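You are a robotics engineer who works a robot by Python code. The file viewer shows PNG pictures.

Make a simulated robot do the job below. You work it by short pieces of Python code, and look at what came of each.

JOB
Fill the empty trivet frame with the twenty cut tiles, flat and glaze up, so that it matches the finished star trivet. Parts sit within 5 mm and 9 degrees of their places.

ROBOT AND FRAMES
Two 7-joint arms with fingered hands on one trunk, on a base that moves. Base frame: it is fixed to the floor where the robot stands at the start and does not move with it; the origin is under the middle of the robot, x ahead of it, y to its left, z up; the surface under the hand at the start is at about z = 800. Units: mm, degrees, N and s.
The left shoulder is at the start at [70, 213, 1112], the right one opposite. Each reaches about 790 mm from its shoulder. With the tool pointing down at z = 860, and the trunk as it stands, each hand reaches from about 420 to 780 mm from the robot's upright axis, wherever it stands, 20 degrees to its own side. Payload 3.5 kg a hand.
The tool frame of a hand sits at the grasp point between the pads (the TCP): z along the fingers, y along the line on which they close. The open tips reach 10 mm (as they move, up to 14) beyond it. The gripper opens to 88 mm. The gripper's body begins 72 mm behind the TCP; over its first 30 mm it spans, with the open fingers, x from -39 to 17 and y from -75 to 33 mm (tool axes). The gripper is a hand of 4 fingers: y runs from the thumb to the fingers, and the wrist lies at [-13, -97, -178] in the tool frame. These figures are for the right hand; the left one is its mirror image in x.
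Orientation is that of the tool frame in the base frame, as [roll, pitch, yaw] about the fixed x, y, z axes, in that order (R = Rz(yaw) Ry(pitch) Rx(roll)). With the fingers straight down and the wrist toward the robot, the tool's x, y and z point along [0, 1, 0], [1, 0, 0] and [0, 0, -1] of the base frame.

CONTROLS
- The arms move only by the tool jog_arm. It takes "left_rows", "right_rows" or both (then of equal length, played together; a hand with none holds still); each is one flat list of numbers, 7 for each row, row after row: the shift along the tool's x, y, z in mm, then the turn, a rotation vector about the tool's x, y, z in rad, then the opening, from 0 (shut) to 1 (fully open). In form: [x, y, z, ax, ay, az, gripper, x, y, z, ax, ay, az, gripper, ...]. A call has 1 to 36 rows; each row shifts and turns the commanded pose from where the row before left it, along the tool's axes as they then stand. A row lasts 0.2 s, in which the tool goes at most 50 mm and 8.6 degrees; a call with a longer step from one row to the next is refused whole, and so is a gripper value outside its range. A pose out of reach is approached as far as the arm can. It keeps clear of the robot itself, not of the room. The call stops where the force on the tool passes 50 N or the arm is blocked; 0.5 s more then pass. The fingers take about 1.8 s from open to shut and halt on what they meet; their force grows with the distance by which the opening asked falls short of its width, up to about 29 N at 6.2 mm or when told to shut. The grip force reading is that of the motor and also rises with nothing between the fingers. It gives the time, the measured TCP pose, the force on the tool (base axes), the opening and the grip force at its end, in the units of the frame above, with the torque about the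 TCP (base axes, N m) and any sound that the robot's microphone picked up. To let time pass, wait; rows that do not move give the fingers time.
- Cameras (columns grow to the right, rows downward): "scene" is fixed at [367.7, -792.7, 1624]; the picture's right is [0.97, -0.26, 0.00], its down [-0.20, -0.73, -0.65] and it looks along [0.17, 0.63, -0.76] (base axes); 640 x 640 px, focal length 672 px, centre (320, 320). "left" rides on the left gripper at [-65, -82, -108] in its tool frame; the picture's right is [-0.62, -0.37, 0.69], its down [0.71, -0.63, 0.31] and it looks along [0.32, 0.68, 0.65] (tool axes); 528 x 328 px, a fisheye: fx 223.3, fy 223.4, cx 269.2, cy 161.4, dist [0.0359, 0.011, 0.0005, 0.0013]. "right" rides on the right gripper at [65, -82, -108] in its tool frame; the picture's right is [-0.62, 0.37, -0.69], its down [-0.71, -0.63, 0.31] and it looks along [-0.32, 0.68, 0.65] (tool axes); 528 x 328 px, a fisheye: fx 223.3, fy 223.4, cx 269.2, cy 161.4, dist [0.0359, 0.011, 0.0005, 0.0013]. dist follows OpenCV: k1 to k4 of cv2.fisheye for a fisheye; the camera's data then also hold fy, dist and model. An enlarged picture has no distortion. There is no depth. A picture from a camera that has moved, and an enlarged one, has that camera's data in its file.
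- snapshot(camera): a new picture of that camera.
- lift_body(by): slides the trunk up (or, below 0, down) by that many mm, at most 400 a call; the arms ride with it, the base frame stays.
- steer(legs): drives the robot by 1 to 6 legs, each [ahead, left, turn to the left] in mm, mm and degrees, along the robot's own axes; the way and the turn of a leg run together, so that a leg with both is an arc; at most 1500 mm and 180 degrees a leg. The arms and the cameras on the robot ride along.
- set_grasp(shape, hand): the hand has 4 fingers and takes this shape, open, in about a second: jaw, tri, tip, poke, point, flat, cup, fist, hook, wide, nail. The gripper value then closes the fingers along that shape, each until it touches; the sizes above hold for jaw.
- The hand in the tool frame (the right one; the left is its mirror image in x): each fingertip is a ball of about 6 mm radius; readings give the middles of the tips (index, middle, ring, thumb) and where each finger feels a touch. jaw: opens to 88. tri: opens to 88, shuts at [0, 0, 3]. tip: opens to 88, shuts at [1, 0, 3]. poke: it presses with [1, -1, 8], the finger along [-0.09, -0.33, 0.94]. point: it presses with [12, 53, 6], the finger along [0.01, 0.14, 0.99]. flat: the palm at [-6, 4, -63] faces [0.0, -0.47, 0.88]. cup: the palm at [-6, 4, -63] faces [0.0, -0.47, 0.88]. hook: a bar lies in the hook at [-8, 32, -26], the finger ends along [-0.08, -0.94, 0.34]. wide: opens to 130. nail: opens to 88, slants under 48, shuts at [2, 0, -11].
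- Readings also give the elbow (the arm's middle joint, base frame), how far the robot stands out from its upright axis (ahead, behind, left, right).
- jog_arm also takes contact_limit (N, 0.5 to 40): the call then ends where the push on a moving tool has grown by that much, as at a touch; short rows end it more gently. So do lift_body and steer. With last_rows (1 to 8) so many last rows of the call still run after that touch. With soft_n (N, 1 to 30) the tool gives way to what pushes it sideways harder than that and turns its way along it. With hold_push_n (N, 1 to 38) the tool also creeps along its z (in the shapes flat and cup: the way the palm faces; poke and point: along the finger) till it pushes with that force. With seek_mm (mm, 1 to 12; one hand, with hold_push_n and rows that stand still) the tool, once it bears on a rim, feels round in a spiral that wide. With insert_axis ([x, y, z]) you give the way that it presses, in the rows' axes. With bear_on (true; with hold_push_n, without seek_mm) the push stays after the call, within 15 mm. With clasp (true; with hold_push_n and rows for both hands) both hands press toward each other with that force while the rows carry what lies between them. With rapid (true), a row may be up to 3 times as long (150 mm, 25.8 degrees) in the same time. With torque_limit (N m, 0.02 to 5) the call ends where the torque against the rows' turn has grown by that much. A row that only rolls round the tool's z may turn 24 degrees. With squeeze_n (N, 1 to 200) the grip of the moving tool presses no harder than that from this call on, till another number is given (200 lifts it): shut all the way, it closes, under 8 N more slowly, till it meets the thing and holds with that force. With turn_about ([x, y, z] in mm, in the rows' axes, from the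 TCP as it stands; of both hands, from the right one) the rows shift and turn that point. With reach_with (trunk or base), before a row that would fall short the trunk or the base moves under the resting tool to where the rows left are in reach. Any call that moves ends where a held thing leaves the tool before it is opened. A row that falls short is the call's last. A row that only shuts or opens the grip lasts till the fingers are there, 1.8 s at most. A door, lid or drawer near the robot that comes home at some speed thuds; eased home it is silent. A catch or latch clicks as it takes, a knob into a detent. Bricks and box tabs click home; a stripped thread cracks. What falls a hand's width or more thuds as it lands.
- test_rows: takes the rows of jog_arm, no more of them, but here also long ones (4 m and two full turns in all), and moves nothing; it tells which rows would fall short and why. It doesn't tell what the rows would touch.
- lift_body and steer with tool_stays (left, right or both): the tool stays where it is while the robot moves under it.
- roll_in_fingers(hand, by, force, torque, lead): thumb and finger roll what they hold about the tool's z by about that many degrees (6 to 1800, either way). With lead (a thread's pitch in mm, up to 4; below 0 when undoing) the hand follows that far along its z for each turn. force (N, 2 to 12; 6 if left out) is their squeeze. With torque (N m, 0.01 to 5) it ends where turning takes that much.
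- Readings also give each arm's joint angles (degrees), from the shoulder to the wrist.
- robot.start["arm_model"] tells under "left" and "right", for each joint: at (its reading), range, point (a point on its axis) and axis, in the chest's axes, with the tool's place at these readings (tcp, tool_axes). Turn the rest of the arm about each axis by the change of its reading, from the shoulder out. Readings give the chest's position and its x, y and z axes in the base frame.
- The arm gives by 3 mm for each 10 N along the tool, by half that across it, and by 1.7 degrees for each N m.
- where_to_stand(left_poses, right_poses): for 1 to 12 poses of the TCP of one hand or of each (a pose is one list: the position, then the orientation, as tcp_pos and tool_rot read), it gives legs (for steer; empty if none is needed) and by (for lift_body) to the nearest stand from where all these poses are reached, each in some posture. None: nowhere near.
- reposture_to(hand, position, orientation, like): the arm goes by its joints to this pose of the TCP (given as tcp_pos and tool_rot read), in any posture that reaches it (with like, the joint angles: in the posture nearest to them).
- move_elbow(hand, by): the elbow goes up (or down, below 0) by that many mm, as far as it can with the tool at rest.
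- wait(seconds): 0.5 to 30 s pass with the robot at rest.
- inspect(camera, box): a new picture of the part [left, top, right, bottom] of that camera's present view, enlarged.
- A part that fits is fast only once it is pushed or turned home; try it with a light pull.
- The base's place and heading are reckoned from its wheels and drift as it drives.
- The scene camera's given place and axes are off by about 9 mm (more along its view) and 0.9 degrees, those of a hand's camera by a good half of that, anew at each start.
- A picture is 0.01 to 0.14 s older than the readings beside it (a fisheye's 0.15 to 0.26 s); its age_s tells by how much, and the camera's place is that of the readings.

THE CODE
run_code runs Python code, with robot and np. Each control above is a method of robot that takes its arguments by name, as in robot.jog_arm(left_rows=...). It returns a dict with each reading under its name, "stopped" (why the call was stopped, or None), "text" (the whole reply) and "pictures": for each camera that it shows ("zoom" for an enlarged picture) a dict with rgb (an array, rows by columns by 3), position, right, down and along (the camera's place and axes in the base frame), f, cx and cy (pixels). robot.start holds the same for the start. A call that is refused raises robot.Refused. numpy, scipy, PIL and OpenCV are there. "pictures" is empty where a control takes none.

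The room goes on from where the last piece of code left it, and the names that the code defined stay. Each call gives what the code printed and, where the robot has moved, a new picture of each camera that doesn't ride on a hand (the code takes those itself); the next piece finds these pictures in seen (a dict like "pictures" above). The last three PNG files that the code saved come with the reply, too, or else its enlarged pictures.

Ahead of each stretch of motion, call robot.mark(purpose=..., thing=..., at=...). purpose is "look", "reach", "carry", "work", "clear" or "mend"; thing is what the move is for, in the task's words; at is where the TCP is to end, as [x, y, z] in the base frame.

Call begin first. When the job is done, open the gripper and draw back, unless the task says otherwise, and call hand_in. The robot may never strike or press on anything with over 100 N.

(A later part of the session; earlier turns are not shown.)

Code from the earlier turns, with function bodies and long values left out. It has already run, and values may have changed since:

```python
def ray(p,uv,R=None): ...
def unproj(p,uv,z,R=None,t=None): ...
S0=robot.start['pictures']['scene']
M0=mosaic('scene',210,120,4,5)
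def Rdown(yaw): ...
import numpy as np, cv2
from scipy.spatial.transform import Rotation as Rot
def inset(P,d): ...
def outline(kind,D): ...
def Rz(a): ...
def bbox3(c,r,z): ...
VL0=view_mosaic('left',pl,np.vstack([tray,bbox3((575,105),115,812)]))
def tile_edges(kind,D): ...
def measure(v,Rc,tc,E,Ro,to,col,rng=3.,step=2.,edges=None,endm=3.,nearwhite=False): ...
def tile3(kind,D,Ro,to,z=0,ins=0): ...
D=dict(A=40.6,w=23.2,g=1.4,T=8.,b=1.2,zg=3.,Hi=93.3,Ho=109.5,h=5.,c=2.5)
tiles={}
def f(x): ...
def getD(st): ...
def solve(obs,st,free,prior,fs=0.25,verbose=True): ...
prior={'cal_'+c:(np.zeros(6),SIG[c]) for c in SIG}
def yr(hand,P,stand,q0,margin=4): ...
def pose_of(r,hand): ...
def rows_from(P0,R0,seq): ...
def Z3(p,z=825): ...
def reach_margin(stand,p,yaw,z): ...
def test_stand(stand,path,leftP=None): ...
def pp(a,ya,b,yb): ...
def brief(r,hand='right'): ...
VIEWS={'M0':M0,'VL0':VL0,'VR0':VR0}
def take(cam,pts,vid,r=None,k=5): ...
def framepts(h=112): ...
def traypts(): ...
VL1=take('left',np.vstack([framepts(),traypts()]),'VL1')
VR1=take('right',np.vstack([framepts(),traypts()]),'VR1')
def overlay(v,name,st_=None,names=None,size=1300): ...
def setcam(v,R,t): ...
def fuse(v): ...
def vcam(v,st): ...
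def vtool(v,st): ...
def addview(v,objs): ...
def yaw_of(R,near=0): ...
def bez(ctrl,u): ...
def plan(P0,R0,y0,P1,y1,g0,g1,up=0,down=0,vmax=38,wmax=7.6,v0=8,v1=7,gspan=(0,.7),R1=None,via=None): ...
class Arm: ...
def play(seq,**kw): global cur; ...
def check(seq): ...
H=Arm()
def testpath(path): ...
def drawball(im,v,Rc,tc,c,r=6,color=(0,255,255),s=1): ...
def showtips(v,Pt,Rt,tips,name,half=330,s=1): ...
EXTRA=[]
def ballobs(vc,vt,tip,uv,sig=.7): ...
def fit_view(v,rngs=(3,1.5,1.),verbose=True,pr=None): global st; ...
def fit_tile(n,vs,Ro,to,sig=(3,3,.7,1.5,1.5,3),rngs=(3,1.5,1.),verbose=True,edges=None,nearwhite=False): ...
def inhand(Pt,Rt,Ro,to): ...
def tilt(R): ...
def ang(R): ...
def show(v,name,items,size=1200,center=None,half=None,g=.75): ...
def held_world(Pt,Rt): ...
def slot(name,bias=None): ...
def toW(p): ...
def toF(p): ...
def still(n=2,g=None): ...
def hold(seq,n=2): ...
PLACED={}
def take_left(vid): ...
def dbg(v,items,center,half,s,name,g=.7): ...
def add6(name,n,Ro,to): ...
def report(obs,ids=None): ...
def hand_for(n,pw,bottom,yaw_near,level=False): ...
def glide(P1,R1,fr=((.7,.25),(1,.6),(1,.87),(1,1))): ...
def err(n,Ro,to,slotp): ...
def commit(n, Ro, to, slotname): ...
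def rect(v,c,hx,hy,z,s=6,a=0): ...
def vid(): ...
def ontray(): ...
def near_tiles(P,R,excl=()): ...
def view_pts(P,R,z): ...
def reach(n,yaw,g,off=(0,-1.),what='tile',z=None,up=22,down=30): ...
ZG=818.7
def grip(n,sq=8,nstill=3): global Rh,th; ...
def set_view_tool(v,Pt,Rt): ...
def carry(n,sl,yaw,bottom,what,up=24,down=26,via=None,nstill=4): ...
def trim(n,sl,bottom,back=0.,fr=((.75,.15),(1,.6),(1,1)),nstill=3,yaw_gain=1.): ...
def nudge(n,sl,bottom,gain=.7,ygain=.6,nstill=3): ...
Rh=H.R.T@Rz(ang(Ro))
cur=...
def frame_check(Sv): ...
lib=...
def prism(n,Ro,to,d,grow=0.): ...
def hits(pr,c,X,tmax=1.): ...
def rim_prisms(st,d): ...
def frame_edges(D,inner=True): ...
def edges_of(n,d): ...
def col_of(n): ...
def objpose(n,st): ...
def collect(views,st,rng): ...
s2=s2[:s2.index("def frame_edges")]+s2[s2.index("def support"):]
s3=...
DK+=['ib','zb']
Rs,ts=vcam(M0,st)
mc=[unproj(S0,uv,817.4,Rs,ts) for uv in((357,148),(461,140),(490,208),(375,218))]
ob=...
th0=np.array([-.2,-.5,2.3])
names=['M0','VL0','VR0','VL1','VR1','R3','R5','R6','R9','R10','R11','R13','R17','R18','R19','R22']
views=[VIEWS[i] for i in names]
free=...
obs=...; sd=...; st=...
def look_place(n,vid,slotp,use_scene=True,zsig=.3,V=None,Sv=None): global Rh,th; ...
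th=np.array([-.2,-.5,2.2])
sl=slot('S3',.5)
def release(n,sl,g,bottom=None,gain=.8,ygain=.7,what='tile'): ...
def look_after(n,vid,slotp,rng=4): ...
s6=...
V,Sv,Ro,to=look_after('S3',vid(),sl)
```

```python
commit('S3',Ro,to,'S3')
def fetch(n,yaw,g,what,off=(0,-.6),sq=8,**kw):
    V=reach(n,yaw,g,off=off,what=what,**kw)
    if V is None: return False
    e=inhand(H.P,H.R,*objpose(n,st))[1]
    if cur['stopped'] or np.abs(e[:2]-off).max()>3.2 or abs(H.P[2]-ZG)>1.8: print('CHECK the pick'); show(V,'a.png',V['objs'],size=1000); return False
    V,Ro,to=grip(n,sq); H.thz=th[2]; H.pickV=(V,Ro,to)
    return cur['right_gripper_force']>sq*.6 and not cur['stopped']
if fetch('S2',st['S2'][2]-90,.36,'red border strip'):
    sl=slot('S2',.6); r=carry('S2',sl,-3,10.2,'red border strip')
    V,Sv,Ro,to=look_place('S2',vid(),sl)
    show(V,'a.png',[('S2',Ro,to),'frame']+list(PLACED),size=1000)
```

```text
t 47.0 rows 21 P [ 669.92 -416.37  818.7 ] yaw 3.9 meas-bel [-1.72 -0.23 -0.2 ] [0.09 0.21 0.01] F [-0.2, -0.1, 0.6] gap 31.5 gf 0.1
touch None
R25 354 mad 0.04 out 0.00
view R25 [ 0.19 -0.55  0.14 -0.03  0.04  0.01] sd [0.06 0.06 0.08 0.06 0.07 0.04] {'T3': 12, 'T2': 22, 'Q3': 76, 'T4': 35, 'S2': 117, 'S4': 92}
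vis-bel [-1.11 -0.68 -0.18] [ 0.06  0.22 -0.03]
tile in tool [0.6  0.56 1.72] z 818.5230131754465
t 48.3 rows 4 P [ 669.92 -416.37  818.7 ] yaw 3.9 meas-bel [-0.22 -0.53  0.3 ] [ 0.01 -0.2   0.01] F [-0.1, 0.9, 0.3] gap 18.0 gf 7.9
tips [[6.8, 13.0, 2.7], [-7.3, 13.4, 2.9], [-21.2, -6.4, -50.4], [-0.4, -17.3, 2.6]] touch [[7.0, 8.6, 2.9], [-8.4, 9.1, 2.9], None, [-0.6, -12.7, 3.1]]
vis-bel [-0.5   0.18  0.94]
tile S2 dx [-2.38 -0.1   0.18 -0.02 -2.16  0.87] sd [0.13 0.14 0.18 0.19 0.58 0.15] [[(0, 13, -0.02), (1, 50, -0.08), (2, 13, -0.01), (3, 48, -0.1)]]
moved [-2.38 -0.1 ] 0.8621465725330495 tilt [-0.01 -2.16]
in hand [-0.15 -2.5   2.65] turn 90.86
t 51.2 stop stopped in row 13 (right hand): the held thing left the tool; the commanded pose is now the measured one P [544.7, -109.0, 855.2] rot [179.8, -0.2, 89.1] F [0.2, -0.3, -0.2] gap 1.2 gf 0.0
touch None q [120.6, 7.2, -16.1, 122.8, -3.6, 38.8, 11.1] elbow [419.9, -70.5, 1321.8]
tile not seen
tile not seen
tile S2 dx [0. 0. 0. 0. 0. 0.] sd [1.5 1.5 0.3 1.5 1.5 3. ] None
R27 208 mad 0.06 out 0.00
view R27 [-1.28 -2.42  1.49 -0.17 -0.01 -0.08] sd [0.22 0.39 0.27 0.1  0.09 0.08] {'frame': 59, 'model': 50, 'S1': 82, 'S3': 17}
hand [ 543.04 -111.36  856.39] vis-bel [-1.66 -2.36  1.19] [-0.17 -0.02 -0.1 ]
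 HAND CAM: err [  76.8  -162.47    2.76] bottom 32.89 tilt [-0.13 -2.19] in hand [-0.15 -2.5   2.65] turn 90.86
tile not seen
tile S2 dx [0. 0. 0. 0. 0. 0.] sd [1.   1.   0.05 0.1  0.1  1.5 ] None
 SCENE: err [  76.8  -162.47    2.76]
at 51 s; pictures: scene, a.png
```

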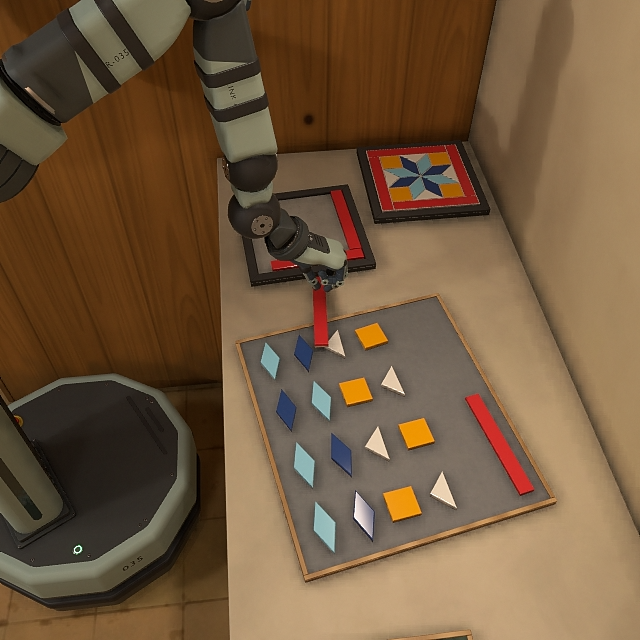

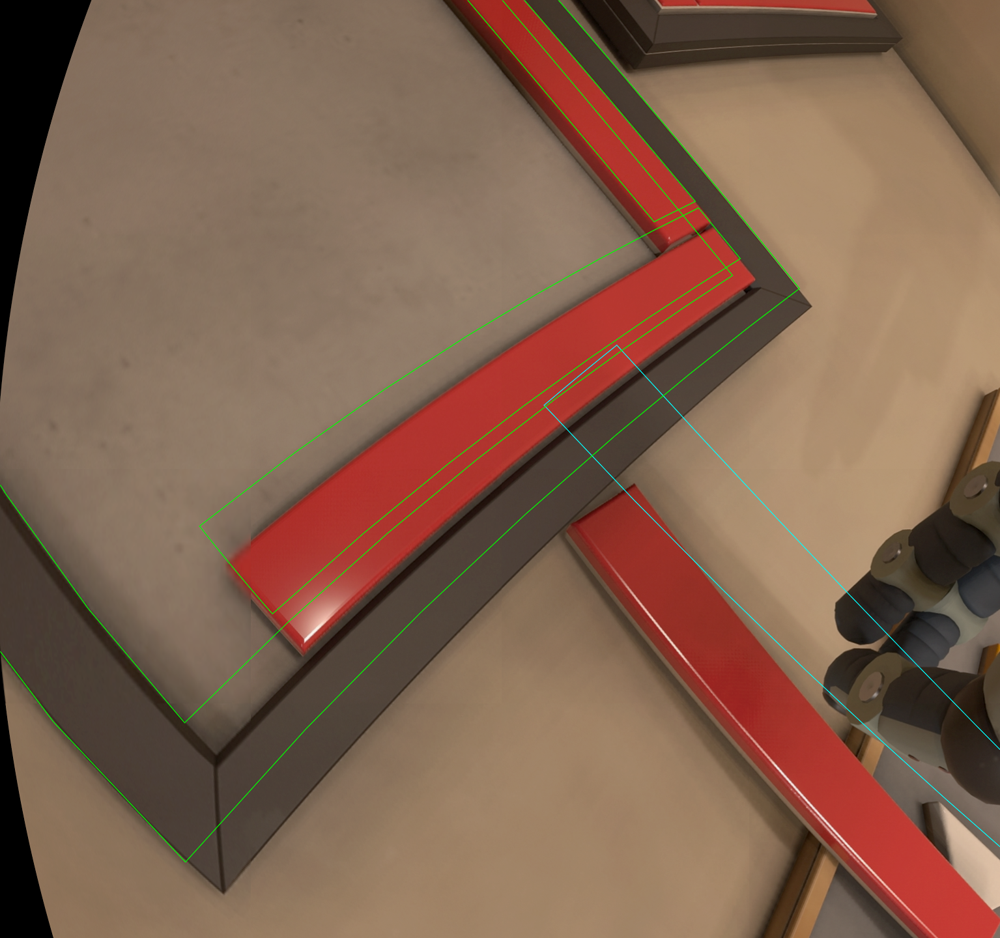

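```python
cur=robot.wait(seconds=.5)
Vd=take('right',np.vstack([bbox3([530,-120],110,812),framepts()]),'R'+vid()); addview(Vd,['frame','model','S1','S3','Q1','D1'])
Pt,Rt=fit_view(Vd,rngs=(4,2,1)); print(Pt); H.P,H.R=Pt,Rt; H.y=yaw_of(Rt,H.y); H.g=0
show(Vd,'a.png',['frame','S1','S3','Q1','D1','T1','L1'],size=1500)
Sd=take('scene',bbox3([530,-140],100,812),'S'+vid()); show(Sd,'b.png',['frame','Q1','D1','T1','L1'],size=1200)
Vp,Rp,tp_=H.pickV; dbg(Vp,[('S2',Rp,tp_)],tp_,330,1.8,'c.png',.5)
```

```text
R28 441 mad 0.08 out 0.00
view R28 [-0.28  0.67 -0.09 -0.04  0.01  0.07] sd [0.09 0.07 0.12 0.05 0.05 0.02] {'frame': 67, 'model': 72, 'S1': 87, 'S3': 158, 'Q1': 9, 'D1': 48}
[ 544.62 -106.03  856.33]
at 52 s; pictures: scene, a.png, b.png, c.png
```

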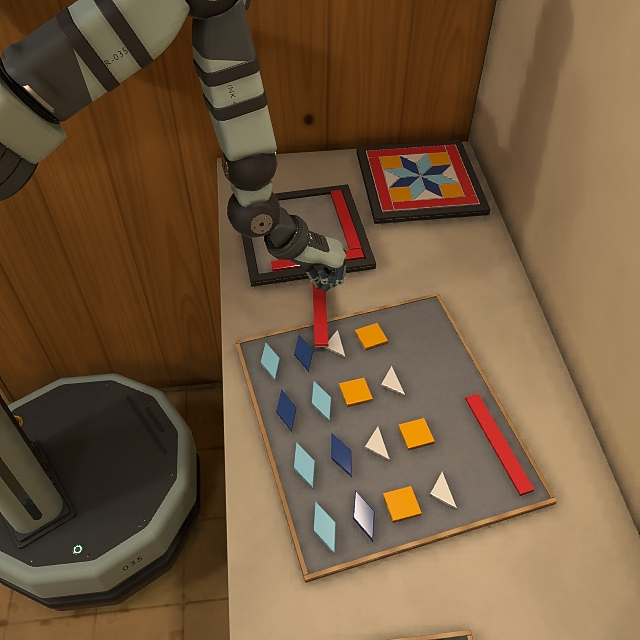

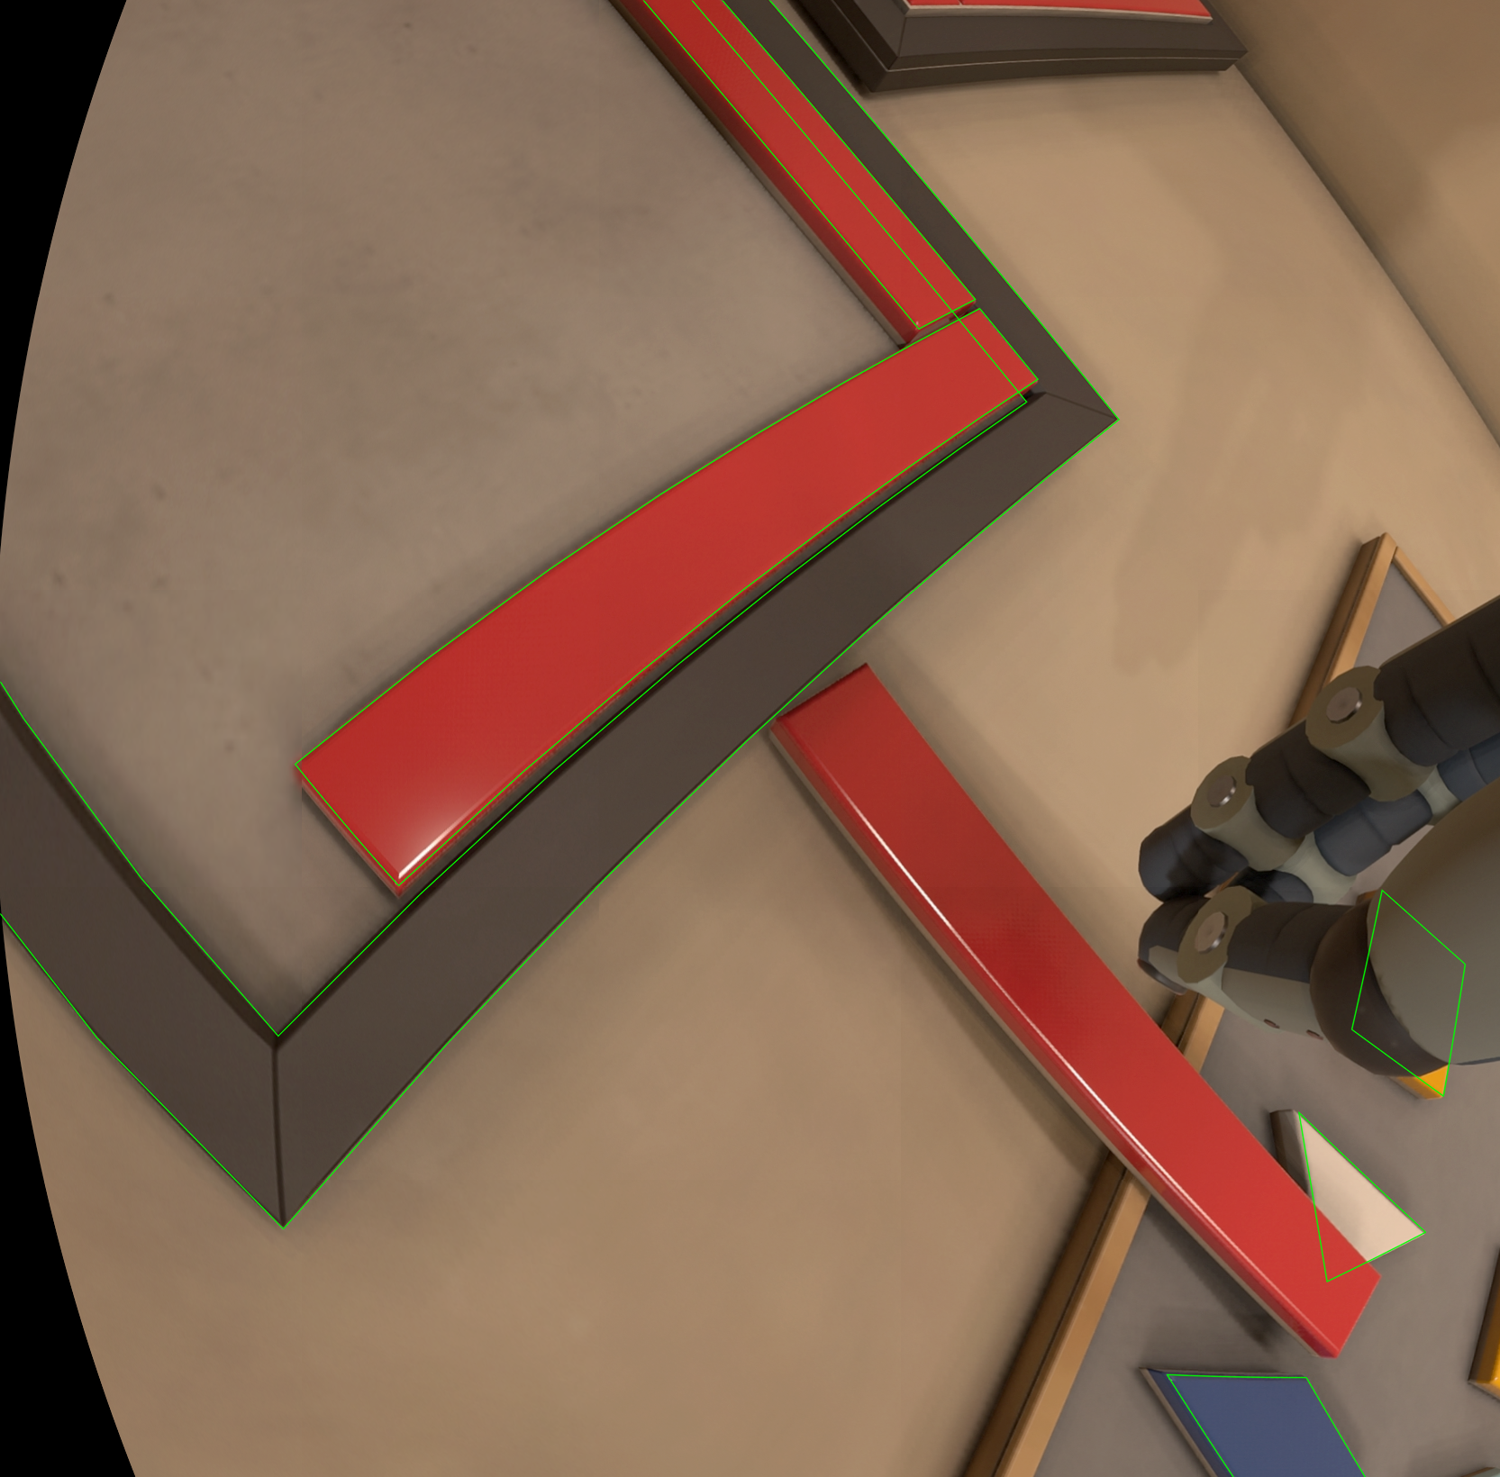

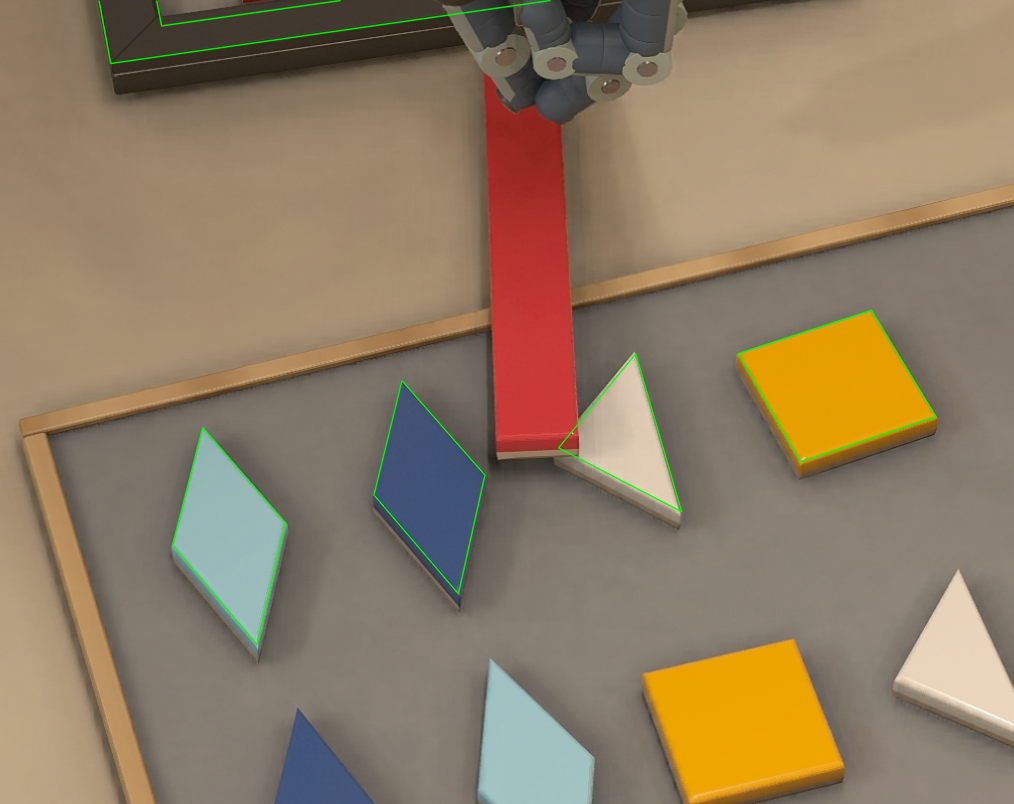

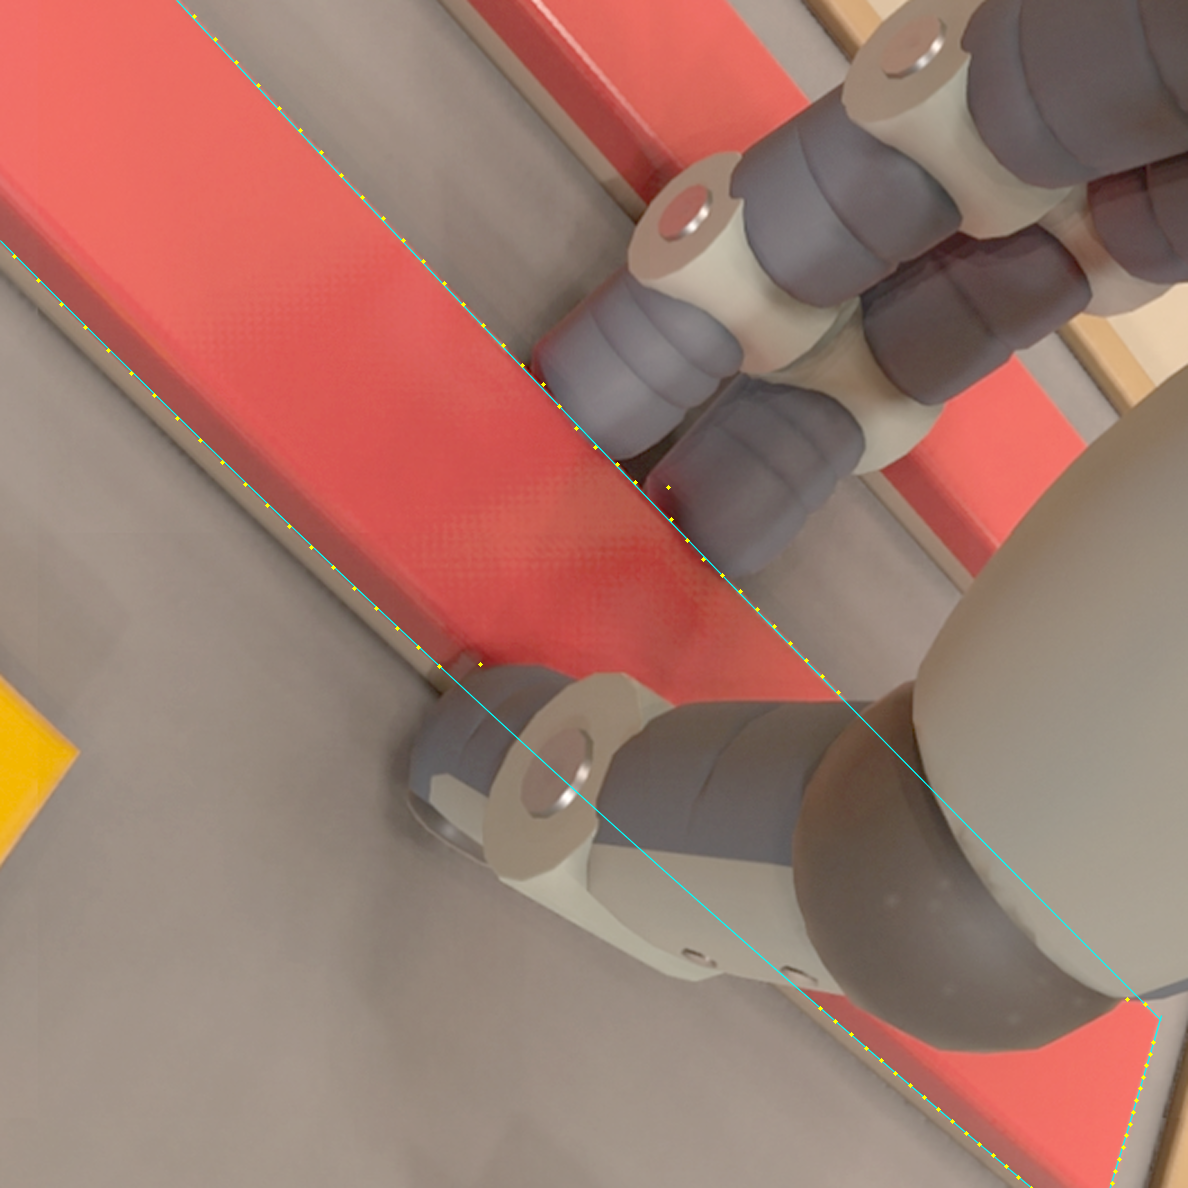

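```python
Rs,ts=vcam(Sd,st); Rc,tc=vcam(Vd,st)
s_=Sd['rgb'].shape[1]/1014; sv=Vd['rgb'].shape[1]/1500
def tri(rays):
    A=sum(np.eye(3)-np.outer(d,d) for c,d in rays); b=sum((np.eye(3)-np.outer(d,d))@c for c,d in rays); return np.linalg.solve(A,b)
e1=tri([(ts,ray(Sd,np.array([537,436.])*s_,Rs)),(tc,ray(Vd,np.array([1358,1314.])*sv,Rc))]); print(e1)
e2=unproj(Vd,np.array([828,695.])*sv,811.8,Rc,tc); print(e2,np.linalg.norm(e2-e1))
ax=(e2-e1)/np.linalg.norm(e2-e1); ay=np.cross([0,0,1.],ax); ay/=np.linalg.norm(ay)
Ro=np.array([ax,ay,np.cross(ax,ay)]).T; to=(e1+e2)/2
Ro,to=fit_tile('S2',[Vd,Sd],Ro,to,sig=(3,3,3,3,5,3),rngs=(4,2,1)); print(to,ang(Ro),tilt(Ro))
show(Vd,'a.png',[('S2',Ro,to)],size=900); show(Sd,'b.png',[('S2',Ro,to)],size=900)
for n in('T1','D1'):
    R2,t2=fit_tile(n,[Vd,Sd],*objpose(n,st),sig=(2,2,.05,.05,.05,3),rngs=(1.5,.8))
```

```text
[ 520.07 -198.83  825.59]
[551.49 -48.34 811.8 ] 154.3517083707017
tile S2 dx [ 1.03  0.19 -1.24 -1.85 -2.03 -0.55] sd [0.05 0.08 0.11 0.19 0.63 0.08] [[(0, 13, 0.08), (1, 70, -0.0), (2, 13, 0.06), (3, 70, 0.0)], [(1, 64, 0.04), (2, 13, 0.04), (3, 54, 0.07)]]
[ 536.81 -123.39  817.45] 77.41302536000276 [-6.87 -0.91]
tile T1 dx [-0.52  0.46  0.01 -0.   -0.   -0.25] sd [0.05 0.12 0.05 0.05 0.05 0.2 ] [[(0, 16, -0.02), (1, 35, -0.02)], [(1, 35, 0.01), (2, 18, -0.02)]]
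tile D1 dx [-0.02 -0.15  0.    0.    0.    0.12] sd [0.05 0.11 0.05 0.05 0.05 0.15] [[(0, 19, 0.0), (2, 20, 0.07), (3, 23, 0.18)], [(0, 25, 0.04), (1, 25, 0.06), (3, 25, -0.04)]]
at 52 s; pictures: a.png, b.png
```

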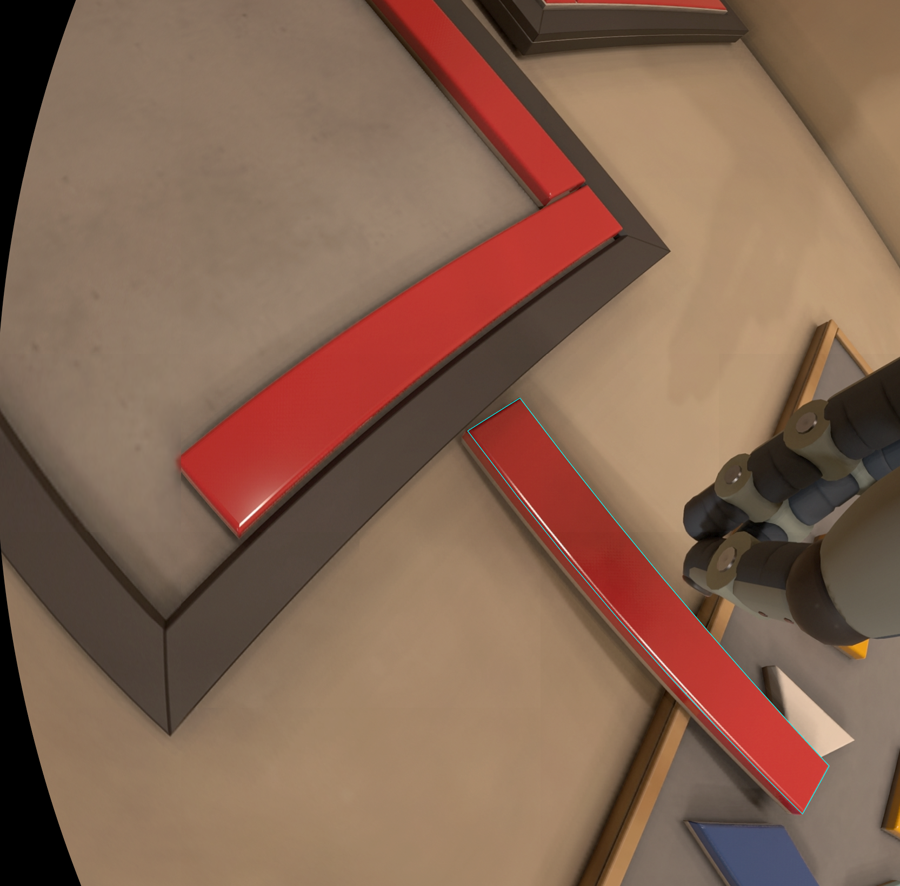

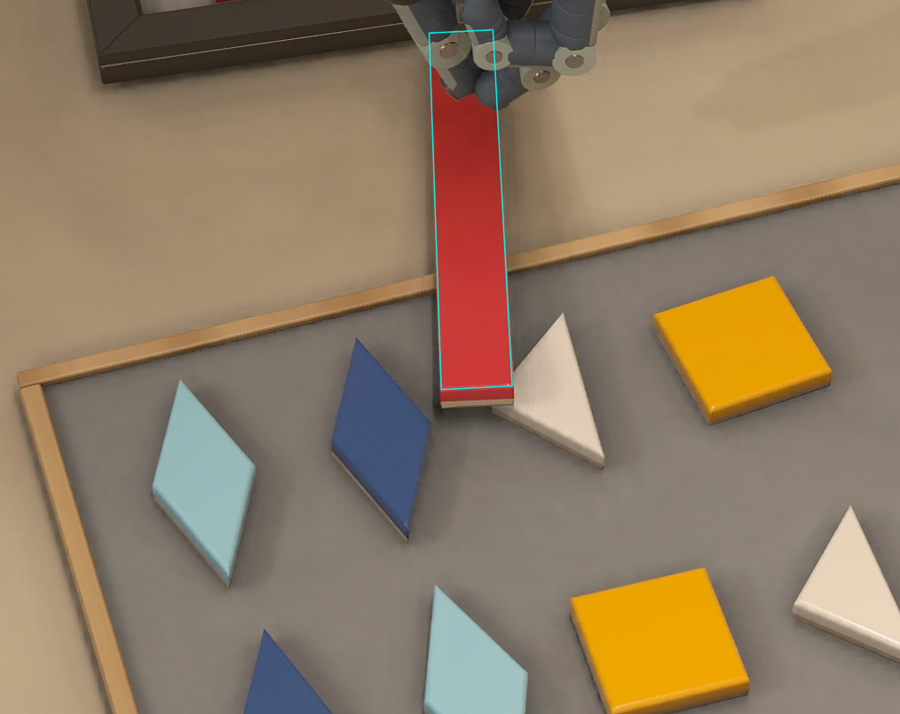

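```python
Rn=Rdown(0).T@Rz(90)   # tile axes in the tool for a strip
R1=Ro@Rn.T; G=to-R1@np.array([0,-.6,.7]); y1=yaw_of(R1); print(G,y1,Rot.from_matrix(Rdown(y1).T@R1).as_rotvec(degrees=True))
robot.mark(purpose='mend',thing='red border strip that slipped',at=[float(a) for a in G])
P0,R0=H.P.copy(),H.R.copy(); e=Rot.from_matrix(R1@R0.T).as_rotvec(); A_=G-R1[:,2]*24
seq=[(P0+(A_-P0)*a,Rot.from_rotvec(e*a).as_matrix()@R0,.37) for a in(.15,.45,.75,.95)]
seq+=[(G-R1[:,2]*dz,R1,.37) for dz in(19,12,6,2,0,0,0)]
print(check(seq)); r=play(seq); print(r.get('right_touch'))
V=take('right',np.vstack([bbox3([530,-120],110,812),framepts()]),'R'+vid()); addview(V,['frame','model','S1','S3','Q1','D1'])
Pt,Rt=fit_view(V,rngs=(3,1.5,.8)); print(Pt-H.P); H.P,H.R=Pt,Rt
R2,t2=fit_tile('S2',[V],Ro,to,sig=(.5,.5,.3,1,1,1),rngs=(2,1)); print('in tool',inhand(Pt,Rt,R2,t2)[1])
show(V,'a.png',[('S2',Ro,to)],size=900)
```

```text
[ 537.39 -123.44  818.17] -12.316114005103767 [-2.37 -6.51  0.13]
every row is in reach
t 54.6 rows 11 P [ 537.39 -123.44  818.17] yaw -12.3 meas-bel [ 2.11 -0.36 -2.27] [-0.12 -0.09  0.3 ] F [-0.2, 0.3, 0.6] gap 30.7 gf 0.1
None
R30 262 mad 0.04 out 0.01
view R30 [-0.71 -0.55  1.65  0.02  0.03  0.04] sd [0.09 0.05 0.08 0.06 0.06 0.04] {'frame': 17, 'S1': 5, 'S3': 155, 'Q1': 26, 'D1': 59}
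[ 1.2  -0.64 -0.73]
tile S2 dx [-0.   -0.07  0.03  0.07  0.16 -0.07] sd [0.19 0.12 0.23 0.29 0.5  0.17] [[(0, 13, 0.03), (1, 49, 0.0), (2, 13, -0.02), (3, 49, -0.0)]]
in tool [ 0.22 -1.86 -0.14]
at 55 s; pictures: scene, a.png
```

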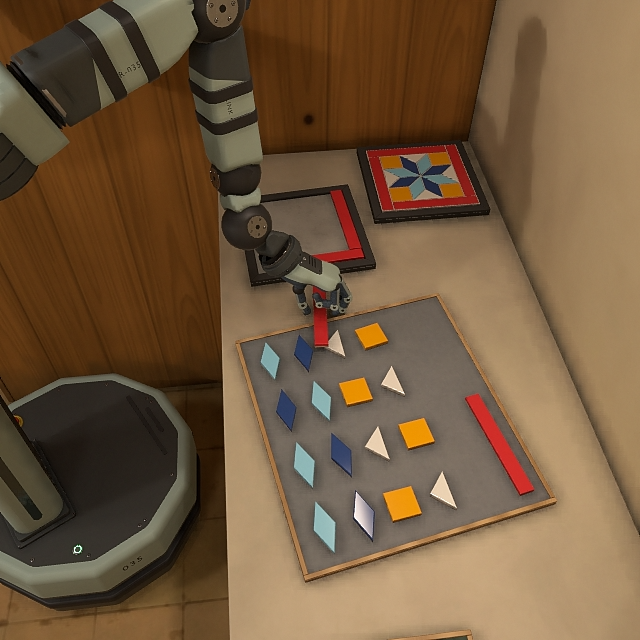

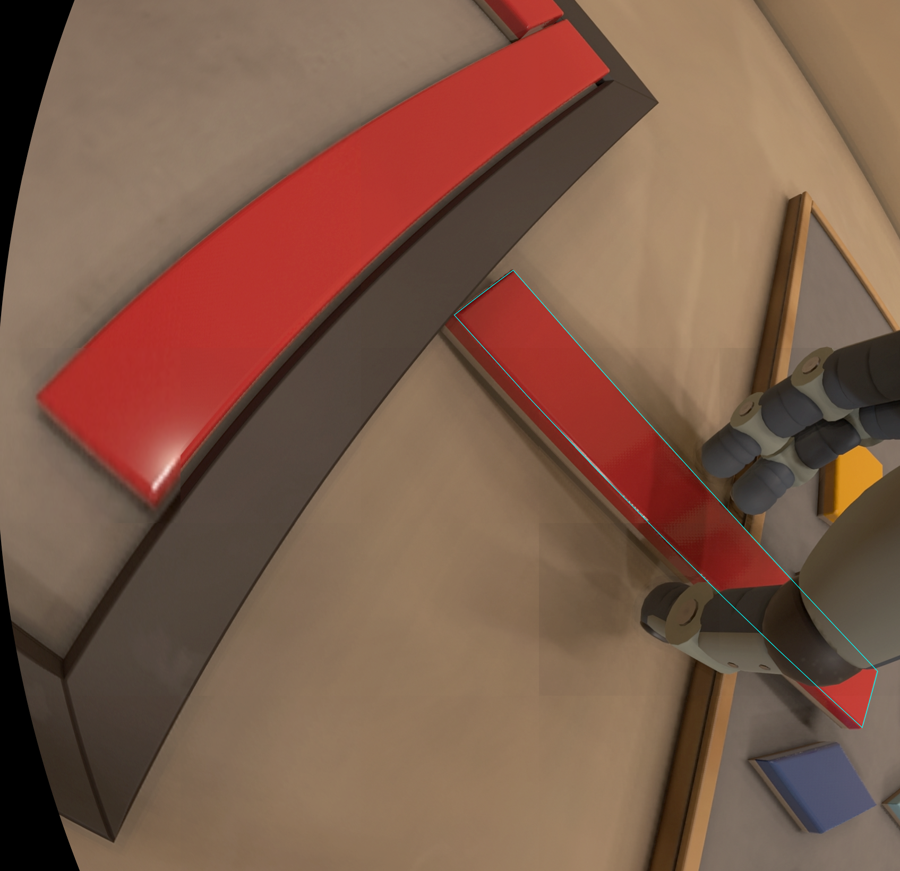

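```python
G2=H.P+H.R@np.array([0,-1.,-.4])
r=play([(G2,H.R,0.)]*4,squeeze_n=8); print(r['right_fingertips'],r.get('right_touch'))
V=take('right',np.vstack([bbox3([530,-120],110,812),framepts()]),'R'+vid()); addview(V,['frame','model','S1','S3','Q1','D1'])
Pt,Rt=fit_view(V,rngs=(3,1.5,.8)); print(Pt-H.P); H.P,H.R=Pt,Rt; H.y=yaw_of(Rt,H.y)
R2,t2=fit_tile('S2',[V],Ro,to,sig=(2,2,.5,2,3,3),rngs=(3,1.5,.8)); Rh,th=inhand(Pt,Rt,R2,t2); print('in tool',th,Rot.from_matrix(Rh@Rn.T).as_rotvec(degrees=True)); H.thz=th[2]
show(V,'a.png',[('S2',R2,t2)],size=700)
```

```text
t 55.9 rows 4 P [ 537.6  -123.82  817.8 ] yaw -12.0 meas-bel [ 0.3  -1.58 -2.9 ] [-0.02 -0.06  0.01] F [0.1, -0.2, -0.4] gap 15.5 gf 7.4
[[6.4, 14.3, 2.7], [-7.2, 14.4, 3.7], [-20.9, -6.5, -49.1], [-0.4, -15.1, 2.8]] [[7.7, 9.3, 2.9], [-6.8, 9.6, 3.6], None, [0.6, -11.3, 3.1]]
R31 247 mad 0.06 out 0.00
view R31 [-0.18 -0.16  0.65  0.04  0.08  0.02] sd [0.09 0.06 0.09 0.07 0.07 0.04] {'frame': 18, 'S1': 4, 'S3': 156, 'Q1': 12, 'D1': 57}
[ 0.32 -1.38 -1.36]
tile S2 dx [ 0.06 -0.15  0.13  0.17  0.29  0.1 ] sd [0.29 0.13 0.36 0.42 0.62 0.23] [[(0, 13, 0.02), (1, 52, -0.0), (2, 13, -0.01), (3, 50, 0.0)]]
in tool [ 1.26 -1.33 -1.35] [0.36 0.15 0.17]
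at 56 s; pictures: scene, a.png
```

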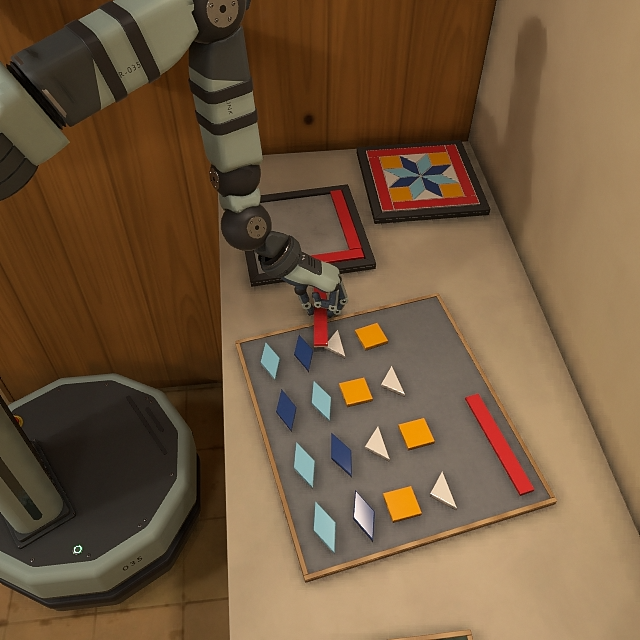

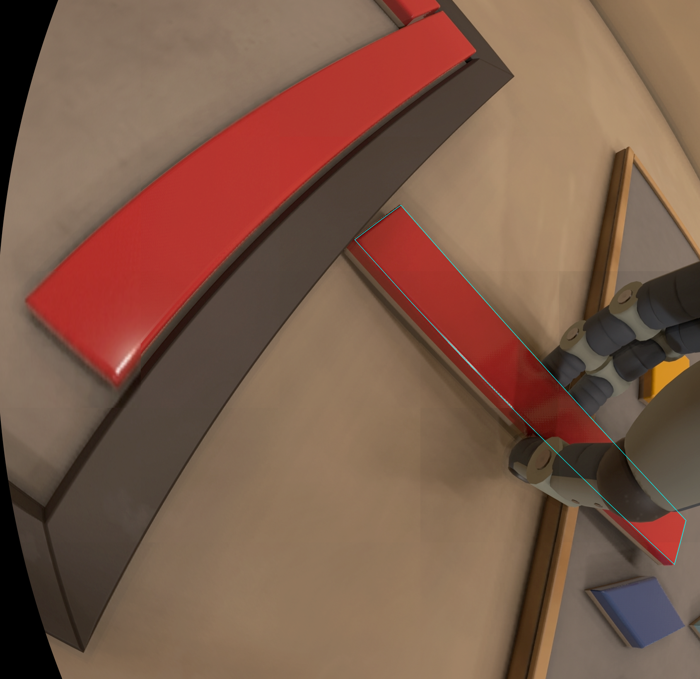

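```python
def rel_height(base): return base+0.5+max(0,9.8-(H.thz+8))
sl=slot('S2',.6); P1,R1,y1=hand_for('S2',toW(sl),11.5,-3)
seq=hold(plan(H.P,H.R,H.y,P1,y1,0,0,up=52,down=34,v0=3,v1=3,vmax=30),4)
for p,R,g in seq[:16]:
    c=tile3('S',D,R@Rh,p+R@th,-8); print(p,'far end',toF(np.r_[c[:2].mean(0)[:2],0])[:2],c[:,2].min().round(1))
```

```text
[ 537.86 -125.04  823.69] far end [   6.9 -110. ] 807.7
[ 536.36 -120.9   838.75] far end [   4.89 -105.86] 823.0
[ 530.04 -103.42  854.1 ] far end [ -3.6  -88.37] 839.3
[520.54 -77.15 862.73] far end [-16.37 -62.15] 849.3
[510.65 -49.78 866.24] far end [-29.68 -34.9 ] 854.3
[500.68 -22.21 866.46] far end [-43.1   -7.54] 856.0
[490.75   5.24 863.69] far end [-56.46  19.63] 854.7
[481.84  29.87 857.6 ] far end [-68.46  43.94] 849.9
[475.79  46.62 848.43] far end [-76.62  60.44] 841.6
[473.48  52.99 837.35] far end [-79.72  66.7 ] 830.4
[473.35  53.36 830.99] far end [-79.9   67.07] 824.1
[473.35  53.36 830.99] far end [-79.9   67.07] 824.1
[473.35  53.36 830.99] far end [-79.9   67.07] 824.1
[473.35  53.36 830.99] far end [-79.9   67.07] 824.1
[473.35  53.36 830.99] far end [-79.9   67.07] 824.1
at 56 s; pictures: none, as the robot has not moved
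```

```python
s5=open('lib5.py').read().replace("np.sqrt(v1**2+2*acc*.8*(s[-1]-sm))","np.sqrt(v1**2+2*acc*.5*(s[-1]-sm))"); open('lib5.py','w').write(s5); exec(s5)
robot.mark(purpose='carry',thing='red border strip',at=[float(P1[0]),float(P1[1]),828.])
seq=[(H.P+[0,-.5*i,dz],H.R,0.) for i,dz in enumerate((3,9,18))]
seq+=hold(plan(seq[-1][0],H.R,H.y,P1,y1,0,0,up=26,down=30,v0=10,v1=2,vmax=30),3)
print(check(seq)); r=play(seq); print(r.get('right_touch'))
if not r['stopped']:
    V,Sv,Ro,to=look_place('S2',vid(),sl)
    show(V,'a.png',[('S2',Ro,to),'frame']+list(PLACED),size=1000)
```

```text
every row is in reach
t 59.4 rows 17 P [473.35  53.36 830.99] yaw -2.7 meas-bel [ 0.85  1.94 -0.59] [-0.1   0.01 -0.36] F [-0.1, -0.2, -1.1] gap 15.6 gf 8.1
[[6.3, 9.6, 3.2], [-6.6, 10.0, 3.1], None, [0.1, -10.4, 2.6]]
tile S2 dx [ 0.61  0.11  0.08  0.36 -0.42 -0.44] sd [0.2  0.15 0.25 0.27 0.55 0.2 ] [[(0, 13, -0.0), (1, 53, -0.01), (2, 13, -0.0), (3, 50, -0.02)]]
R32 373 mad 0.03 out 0.01
view R32 [ 0.5  -0.13  0.3   0.01  0.09 -0.01] sd [0.11 0.12 0.14 0.06 0.04 0.04] {'frame': 214, 'model': 10, 'S1': 138, 'S3': 11}
hand [474.77  55.1  831.11] vis-bel [1.42 1.73 0.12] [ 0.01  0.08 -0.33]
 HAND CAM: err [ 1.94  1.95 -0.77] bottom 11.70 tilt [0.55 0.01] in hand [ 1.4  -0.73 -1.43] turn 89.39
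tile S2 dx [-0.51  0.26  0.   -0.01  0.01  0.06] sd [0.05 0.2  0.05 0.1  0.1  0.07] [[(1, 59, -0.07), (2, 13, 0.01), (3, 40, -0.1)]]
 SCENE: err [ 1.42  2.18 -0.71]
at 59 s; pictures: scene, a.png
```

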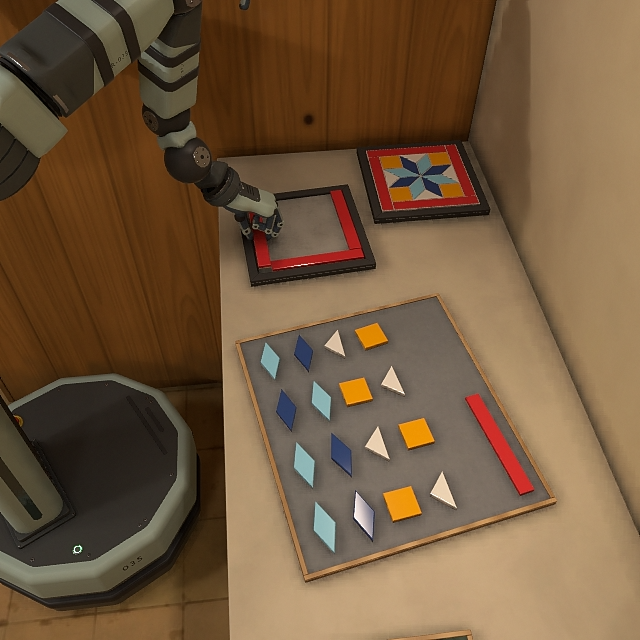

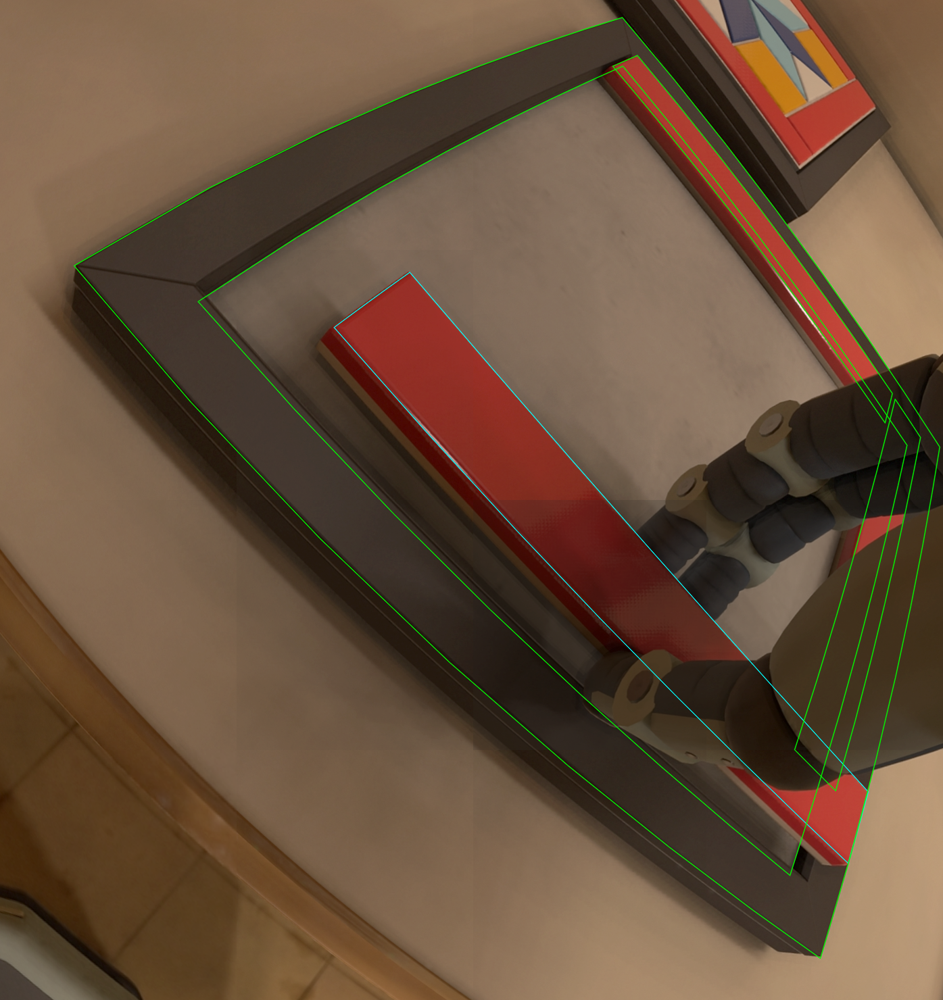

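```python
aim=sl+[-.2,0,0]; hb=rel_height(4.9); print(hb)
r=trim('S2',aim,hb)
V,Sv,Ro,to=look_place('S2',vid(),aim)
show(V,'a.png',[('S2',Ro,to),'frame']+list(PLACED),size=500)
```

```text
8.54812427141872
trim [-2.21 -1.83 -3.15] 0.76
t 60.7 rows 6 P [472.55  53.27 827.96] yaw -2.3 meas-bel [-2.55 -2.17  0.44] [-0.01 -0.2   0.1 ] F [-0.7, 0.1, -1.4] gap 15.5 gf 7.8
tile S2 dx [ 0.37 -0.2   0.02  1.15  0.63  1.66] sd [0.2  0.14 0.26 0.25 0.56 0.2 ] [[(0, 13, -0.01), (1, 51, -0.0), (2, 13, -0.02), (3, 49, -0.01)]]
R33 362 mad 0.03 out 0.00
view R33 [0.64 1.14 0.65 0.03 0.03 0.01] sd [0.11 0.12 0.14 0.06 0.04 0.04] {'frame': 207, 'model': 3, 'S1': 139, 'S3': 13}
hand [471.2   52.49 829.09] vis-bel [-1.35 -0.77  1.13] [-0.03 -0.16  0.12]
 HAND CAM: err [-0.94 -1.02  1.77] bottom 9.62 tilt [1.64 0.44] in hand [ 1.22 -0.35 -1.37] turn 91.04
tile S2 dx [-0.38 -0.15 -0.    0.    0.    0.27] sd [0.09 0.2  0.05 0.1  0.1  0.12] [[(2, 13, 0.0), (3, 40, 0.01)]]
 SCENE: err [-1.31 -1.19  2.04]
at 61 s; pictures: scene, a.png
```

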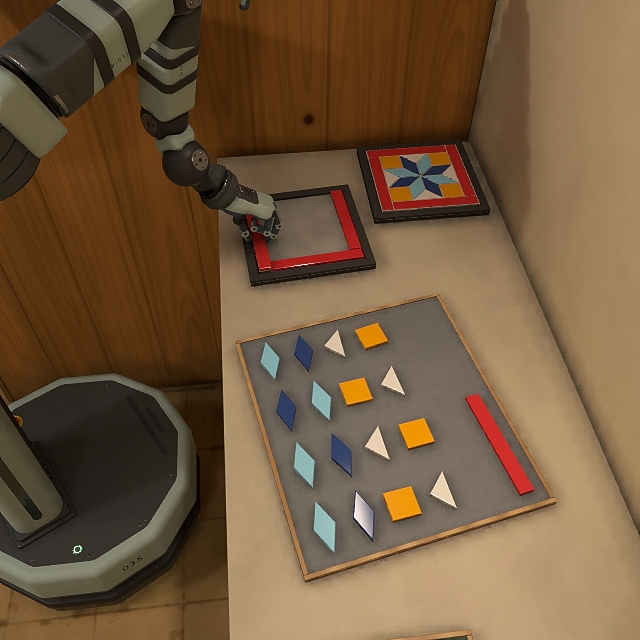

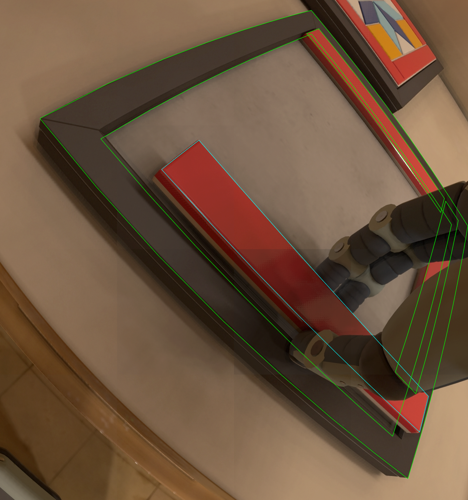

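```python
r=nudge('S2',aim,hb,gain=.7,ygain=.8,nstill=2)
V,Sv,Ro,to=look_place('S2',vid(),aim)
show(V,'a.png',[('S2',Ro,to),'frame']+list(PLACED),size=400)
```

```text
nudge [ 0.66  0.68 -1.07] -1.41
t 61.6 rows 3 P [471.86  53.17 828.02] yaw -3.6 meas-bel [-0.06 -0.07 -1.62] [ 0.01  0.03 -0.01] F [-0.3, -0.1, -0.2] gap 15.5 gf 8.3
tile S2 dx [-0.03  0.01  0.08  0.03  0.18  0.04] sd [0.2  0.13 0.26 0.26 0.55 0.2 ] [[(0, 13, -0.01), (1, 50, -0.0), (2, 13, -0.03), (3, 50, -0.01)]]
R34 377 mad 0.02 out 0.00
view R34 [ 0.95  0.41  0.77 -0.02 -0.01 -0.03] sd [0.1  0.11 0.12 0.06 0.04 0.04] {'frame': 220, 'model': 3, 'S1': 142, 'S3': 12}
hand [472.06  54.08 827.84] vis-bel [ 0.2   0.91 -0.17] [ 0.01 -0.05 -0.09]
 HAND CAM: err [-0.16  0.62  0.3 ] bottom 8.44 tilt [1.73 0.64] in hand [ 1.22 -0.38 -1.43] turn 91.08
tile S2 dx [-0.42 -0.47 -0.    0.01  0.    0.29] sd [0.09 0.2  0.05 0.1  0.1  0.12] [[(2, 13, -0.01), (3, 43, 0.01)]]
 SCENE: err [-0.56  0.13  0.59]
at 62 s; pictures: scene, a.png
```

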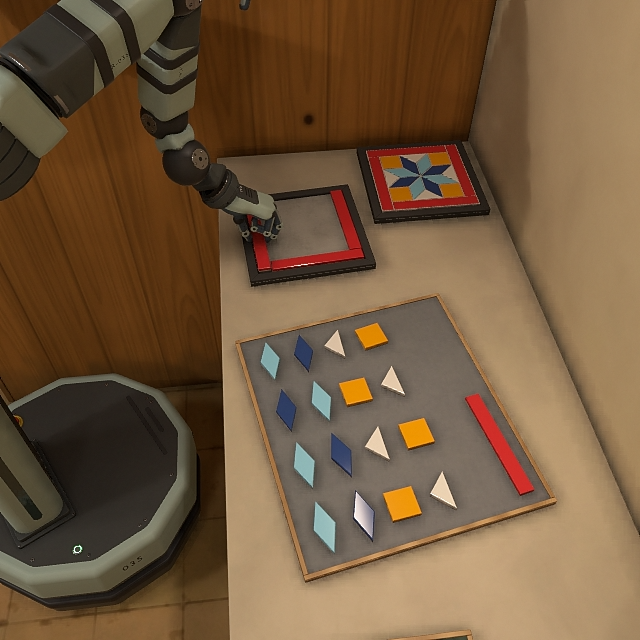

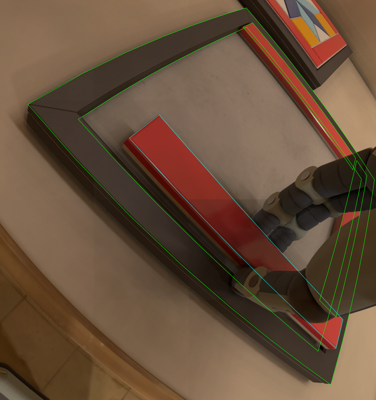

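```python
release('S2',sl,.36,None,what='red border strip')
V,Sv,Ro,to=look_after('S2',vid(),sl)
show(V,'a.png',[('S2',Ro,to)],size=900); show(Sv,'b.png',[],size=900)
```

```text
t 63.1 rows 2 P [472.06  54.08 827.84] yaw -3.7 meas-bel [-0.26 -1.08 -1.24] [-0.01  0.09  0.08] F [0.6, 0.5, 0.7] gap 31.6 gf 0.2
touch None []
hand vis-bel [-0.08 -0.39  0.15]
tile S2 dx [ 0.22  0.15  2.7   0.76 14.2   1.31] sd [0.05 0.09 0.09 0.09 0.38 0.07] [[(0, 10, 0.04), (1, 52, 0.01), (2, 13, 0.01), (3, 46, 0.03)], [(0, 11, -0.0), (1, 47, -0.01), (3, 58, -0.02)]]
 FREE fit: err [0.21 0.16 1.29] bottom 2.70 tilt [ 0.6 14.2]
tile S2 dx [-0.37  0.43  0.02  0.   -0.   -0.23] sd [0.06 0.14 0.05 0.05 0.05 0.08] [[(1, 51, -0.06), (2, 13, -0.01)], [(1, 47, 0.03)]]
 FLAT fit: err [-0.18  0.57  1.06]
at 63 s; pictures: scene, a.png, b.png
```

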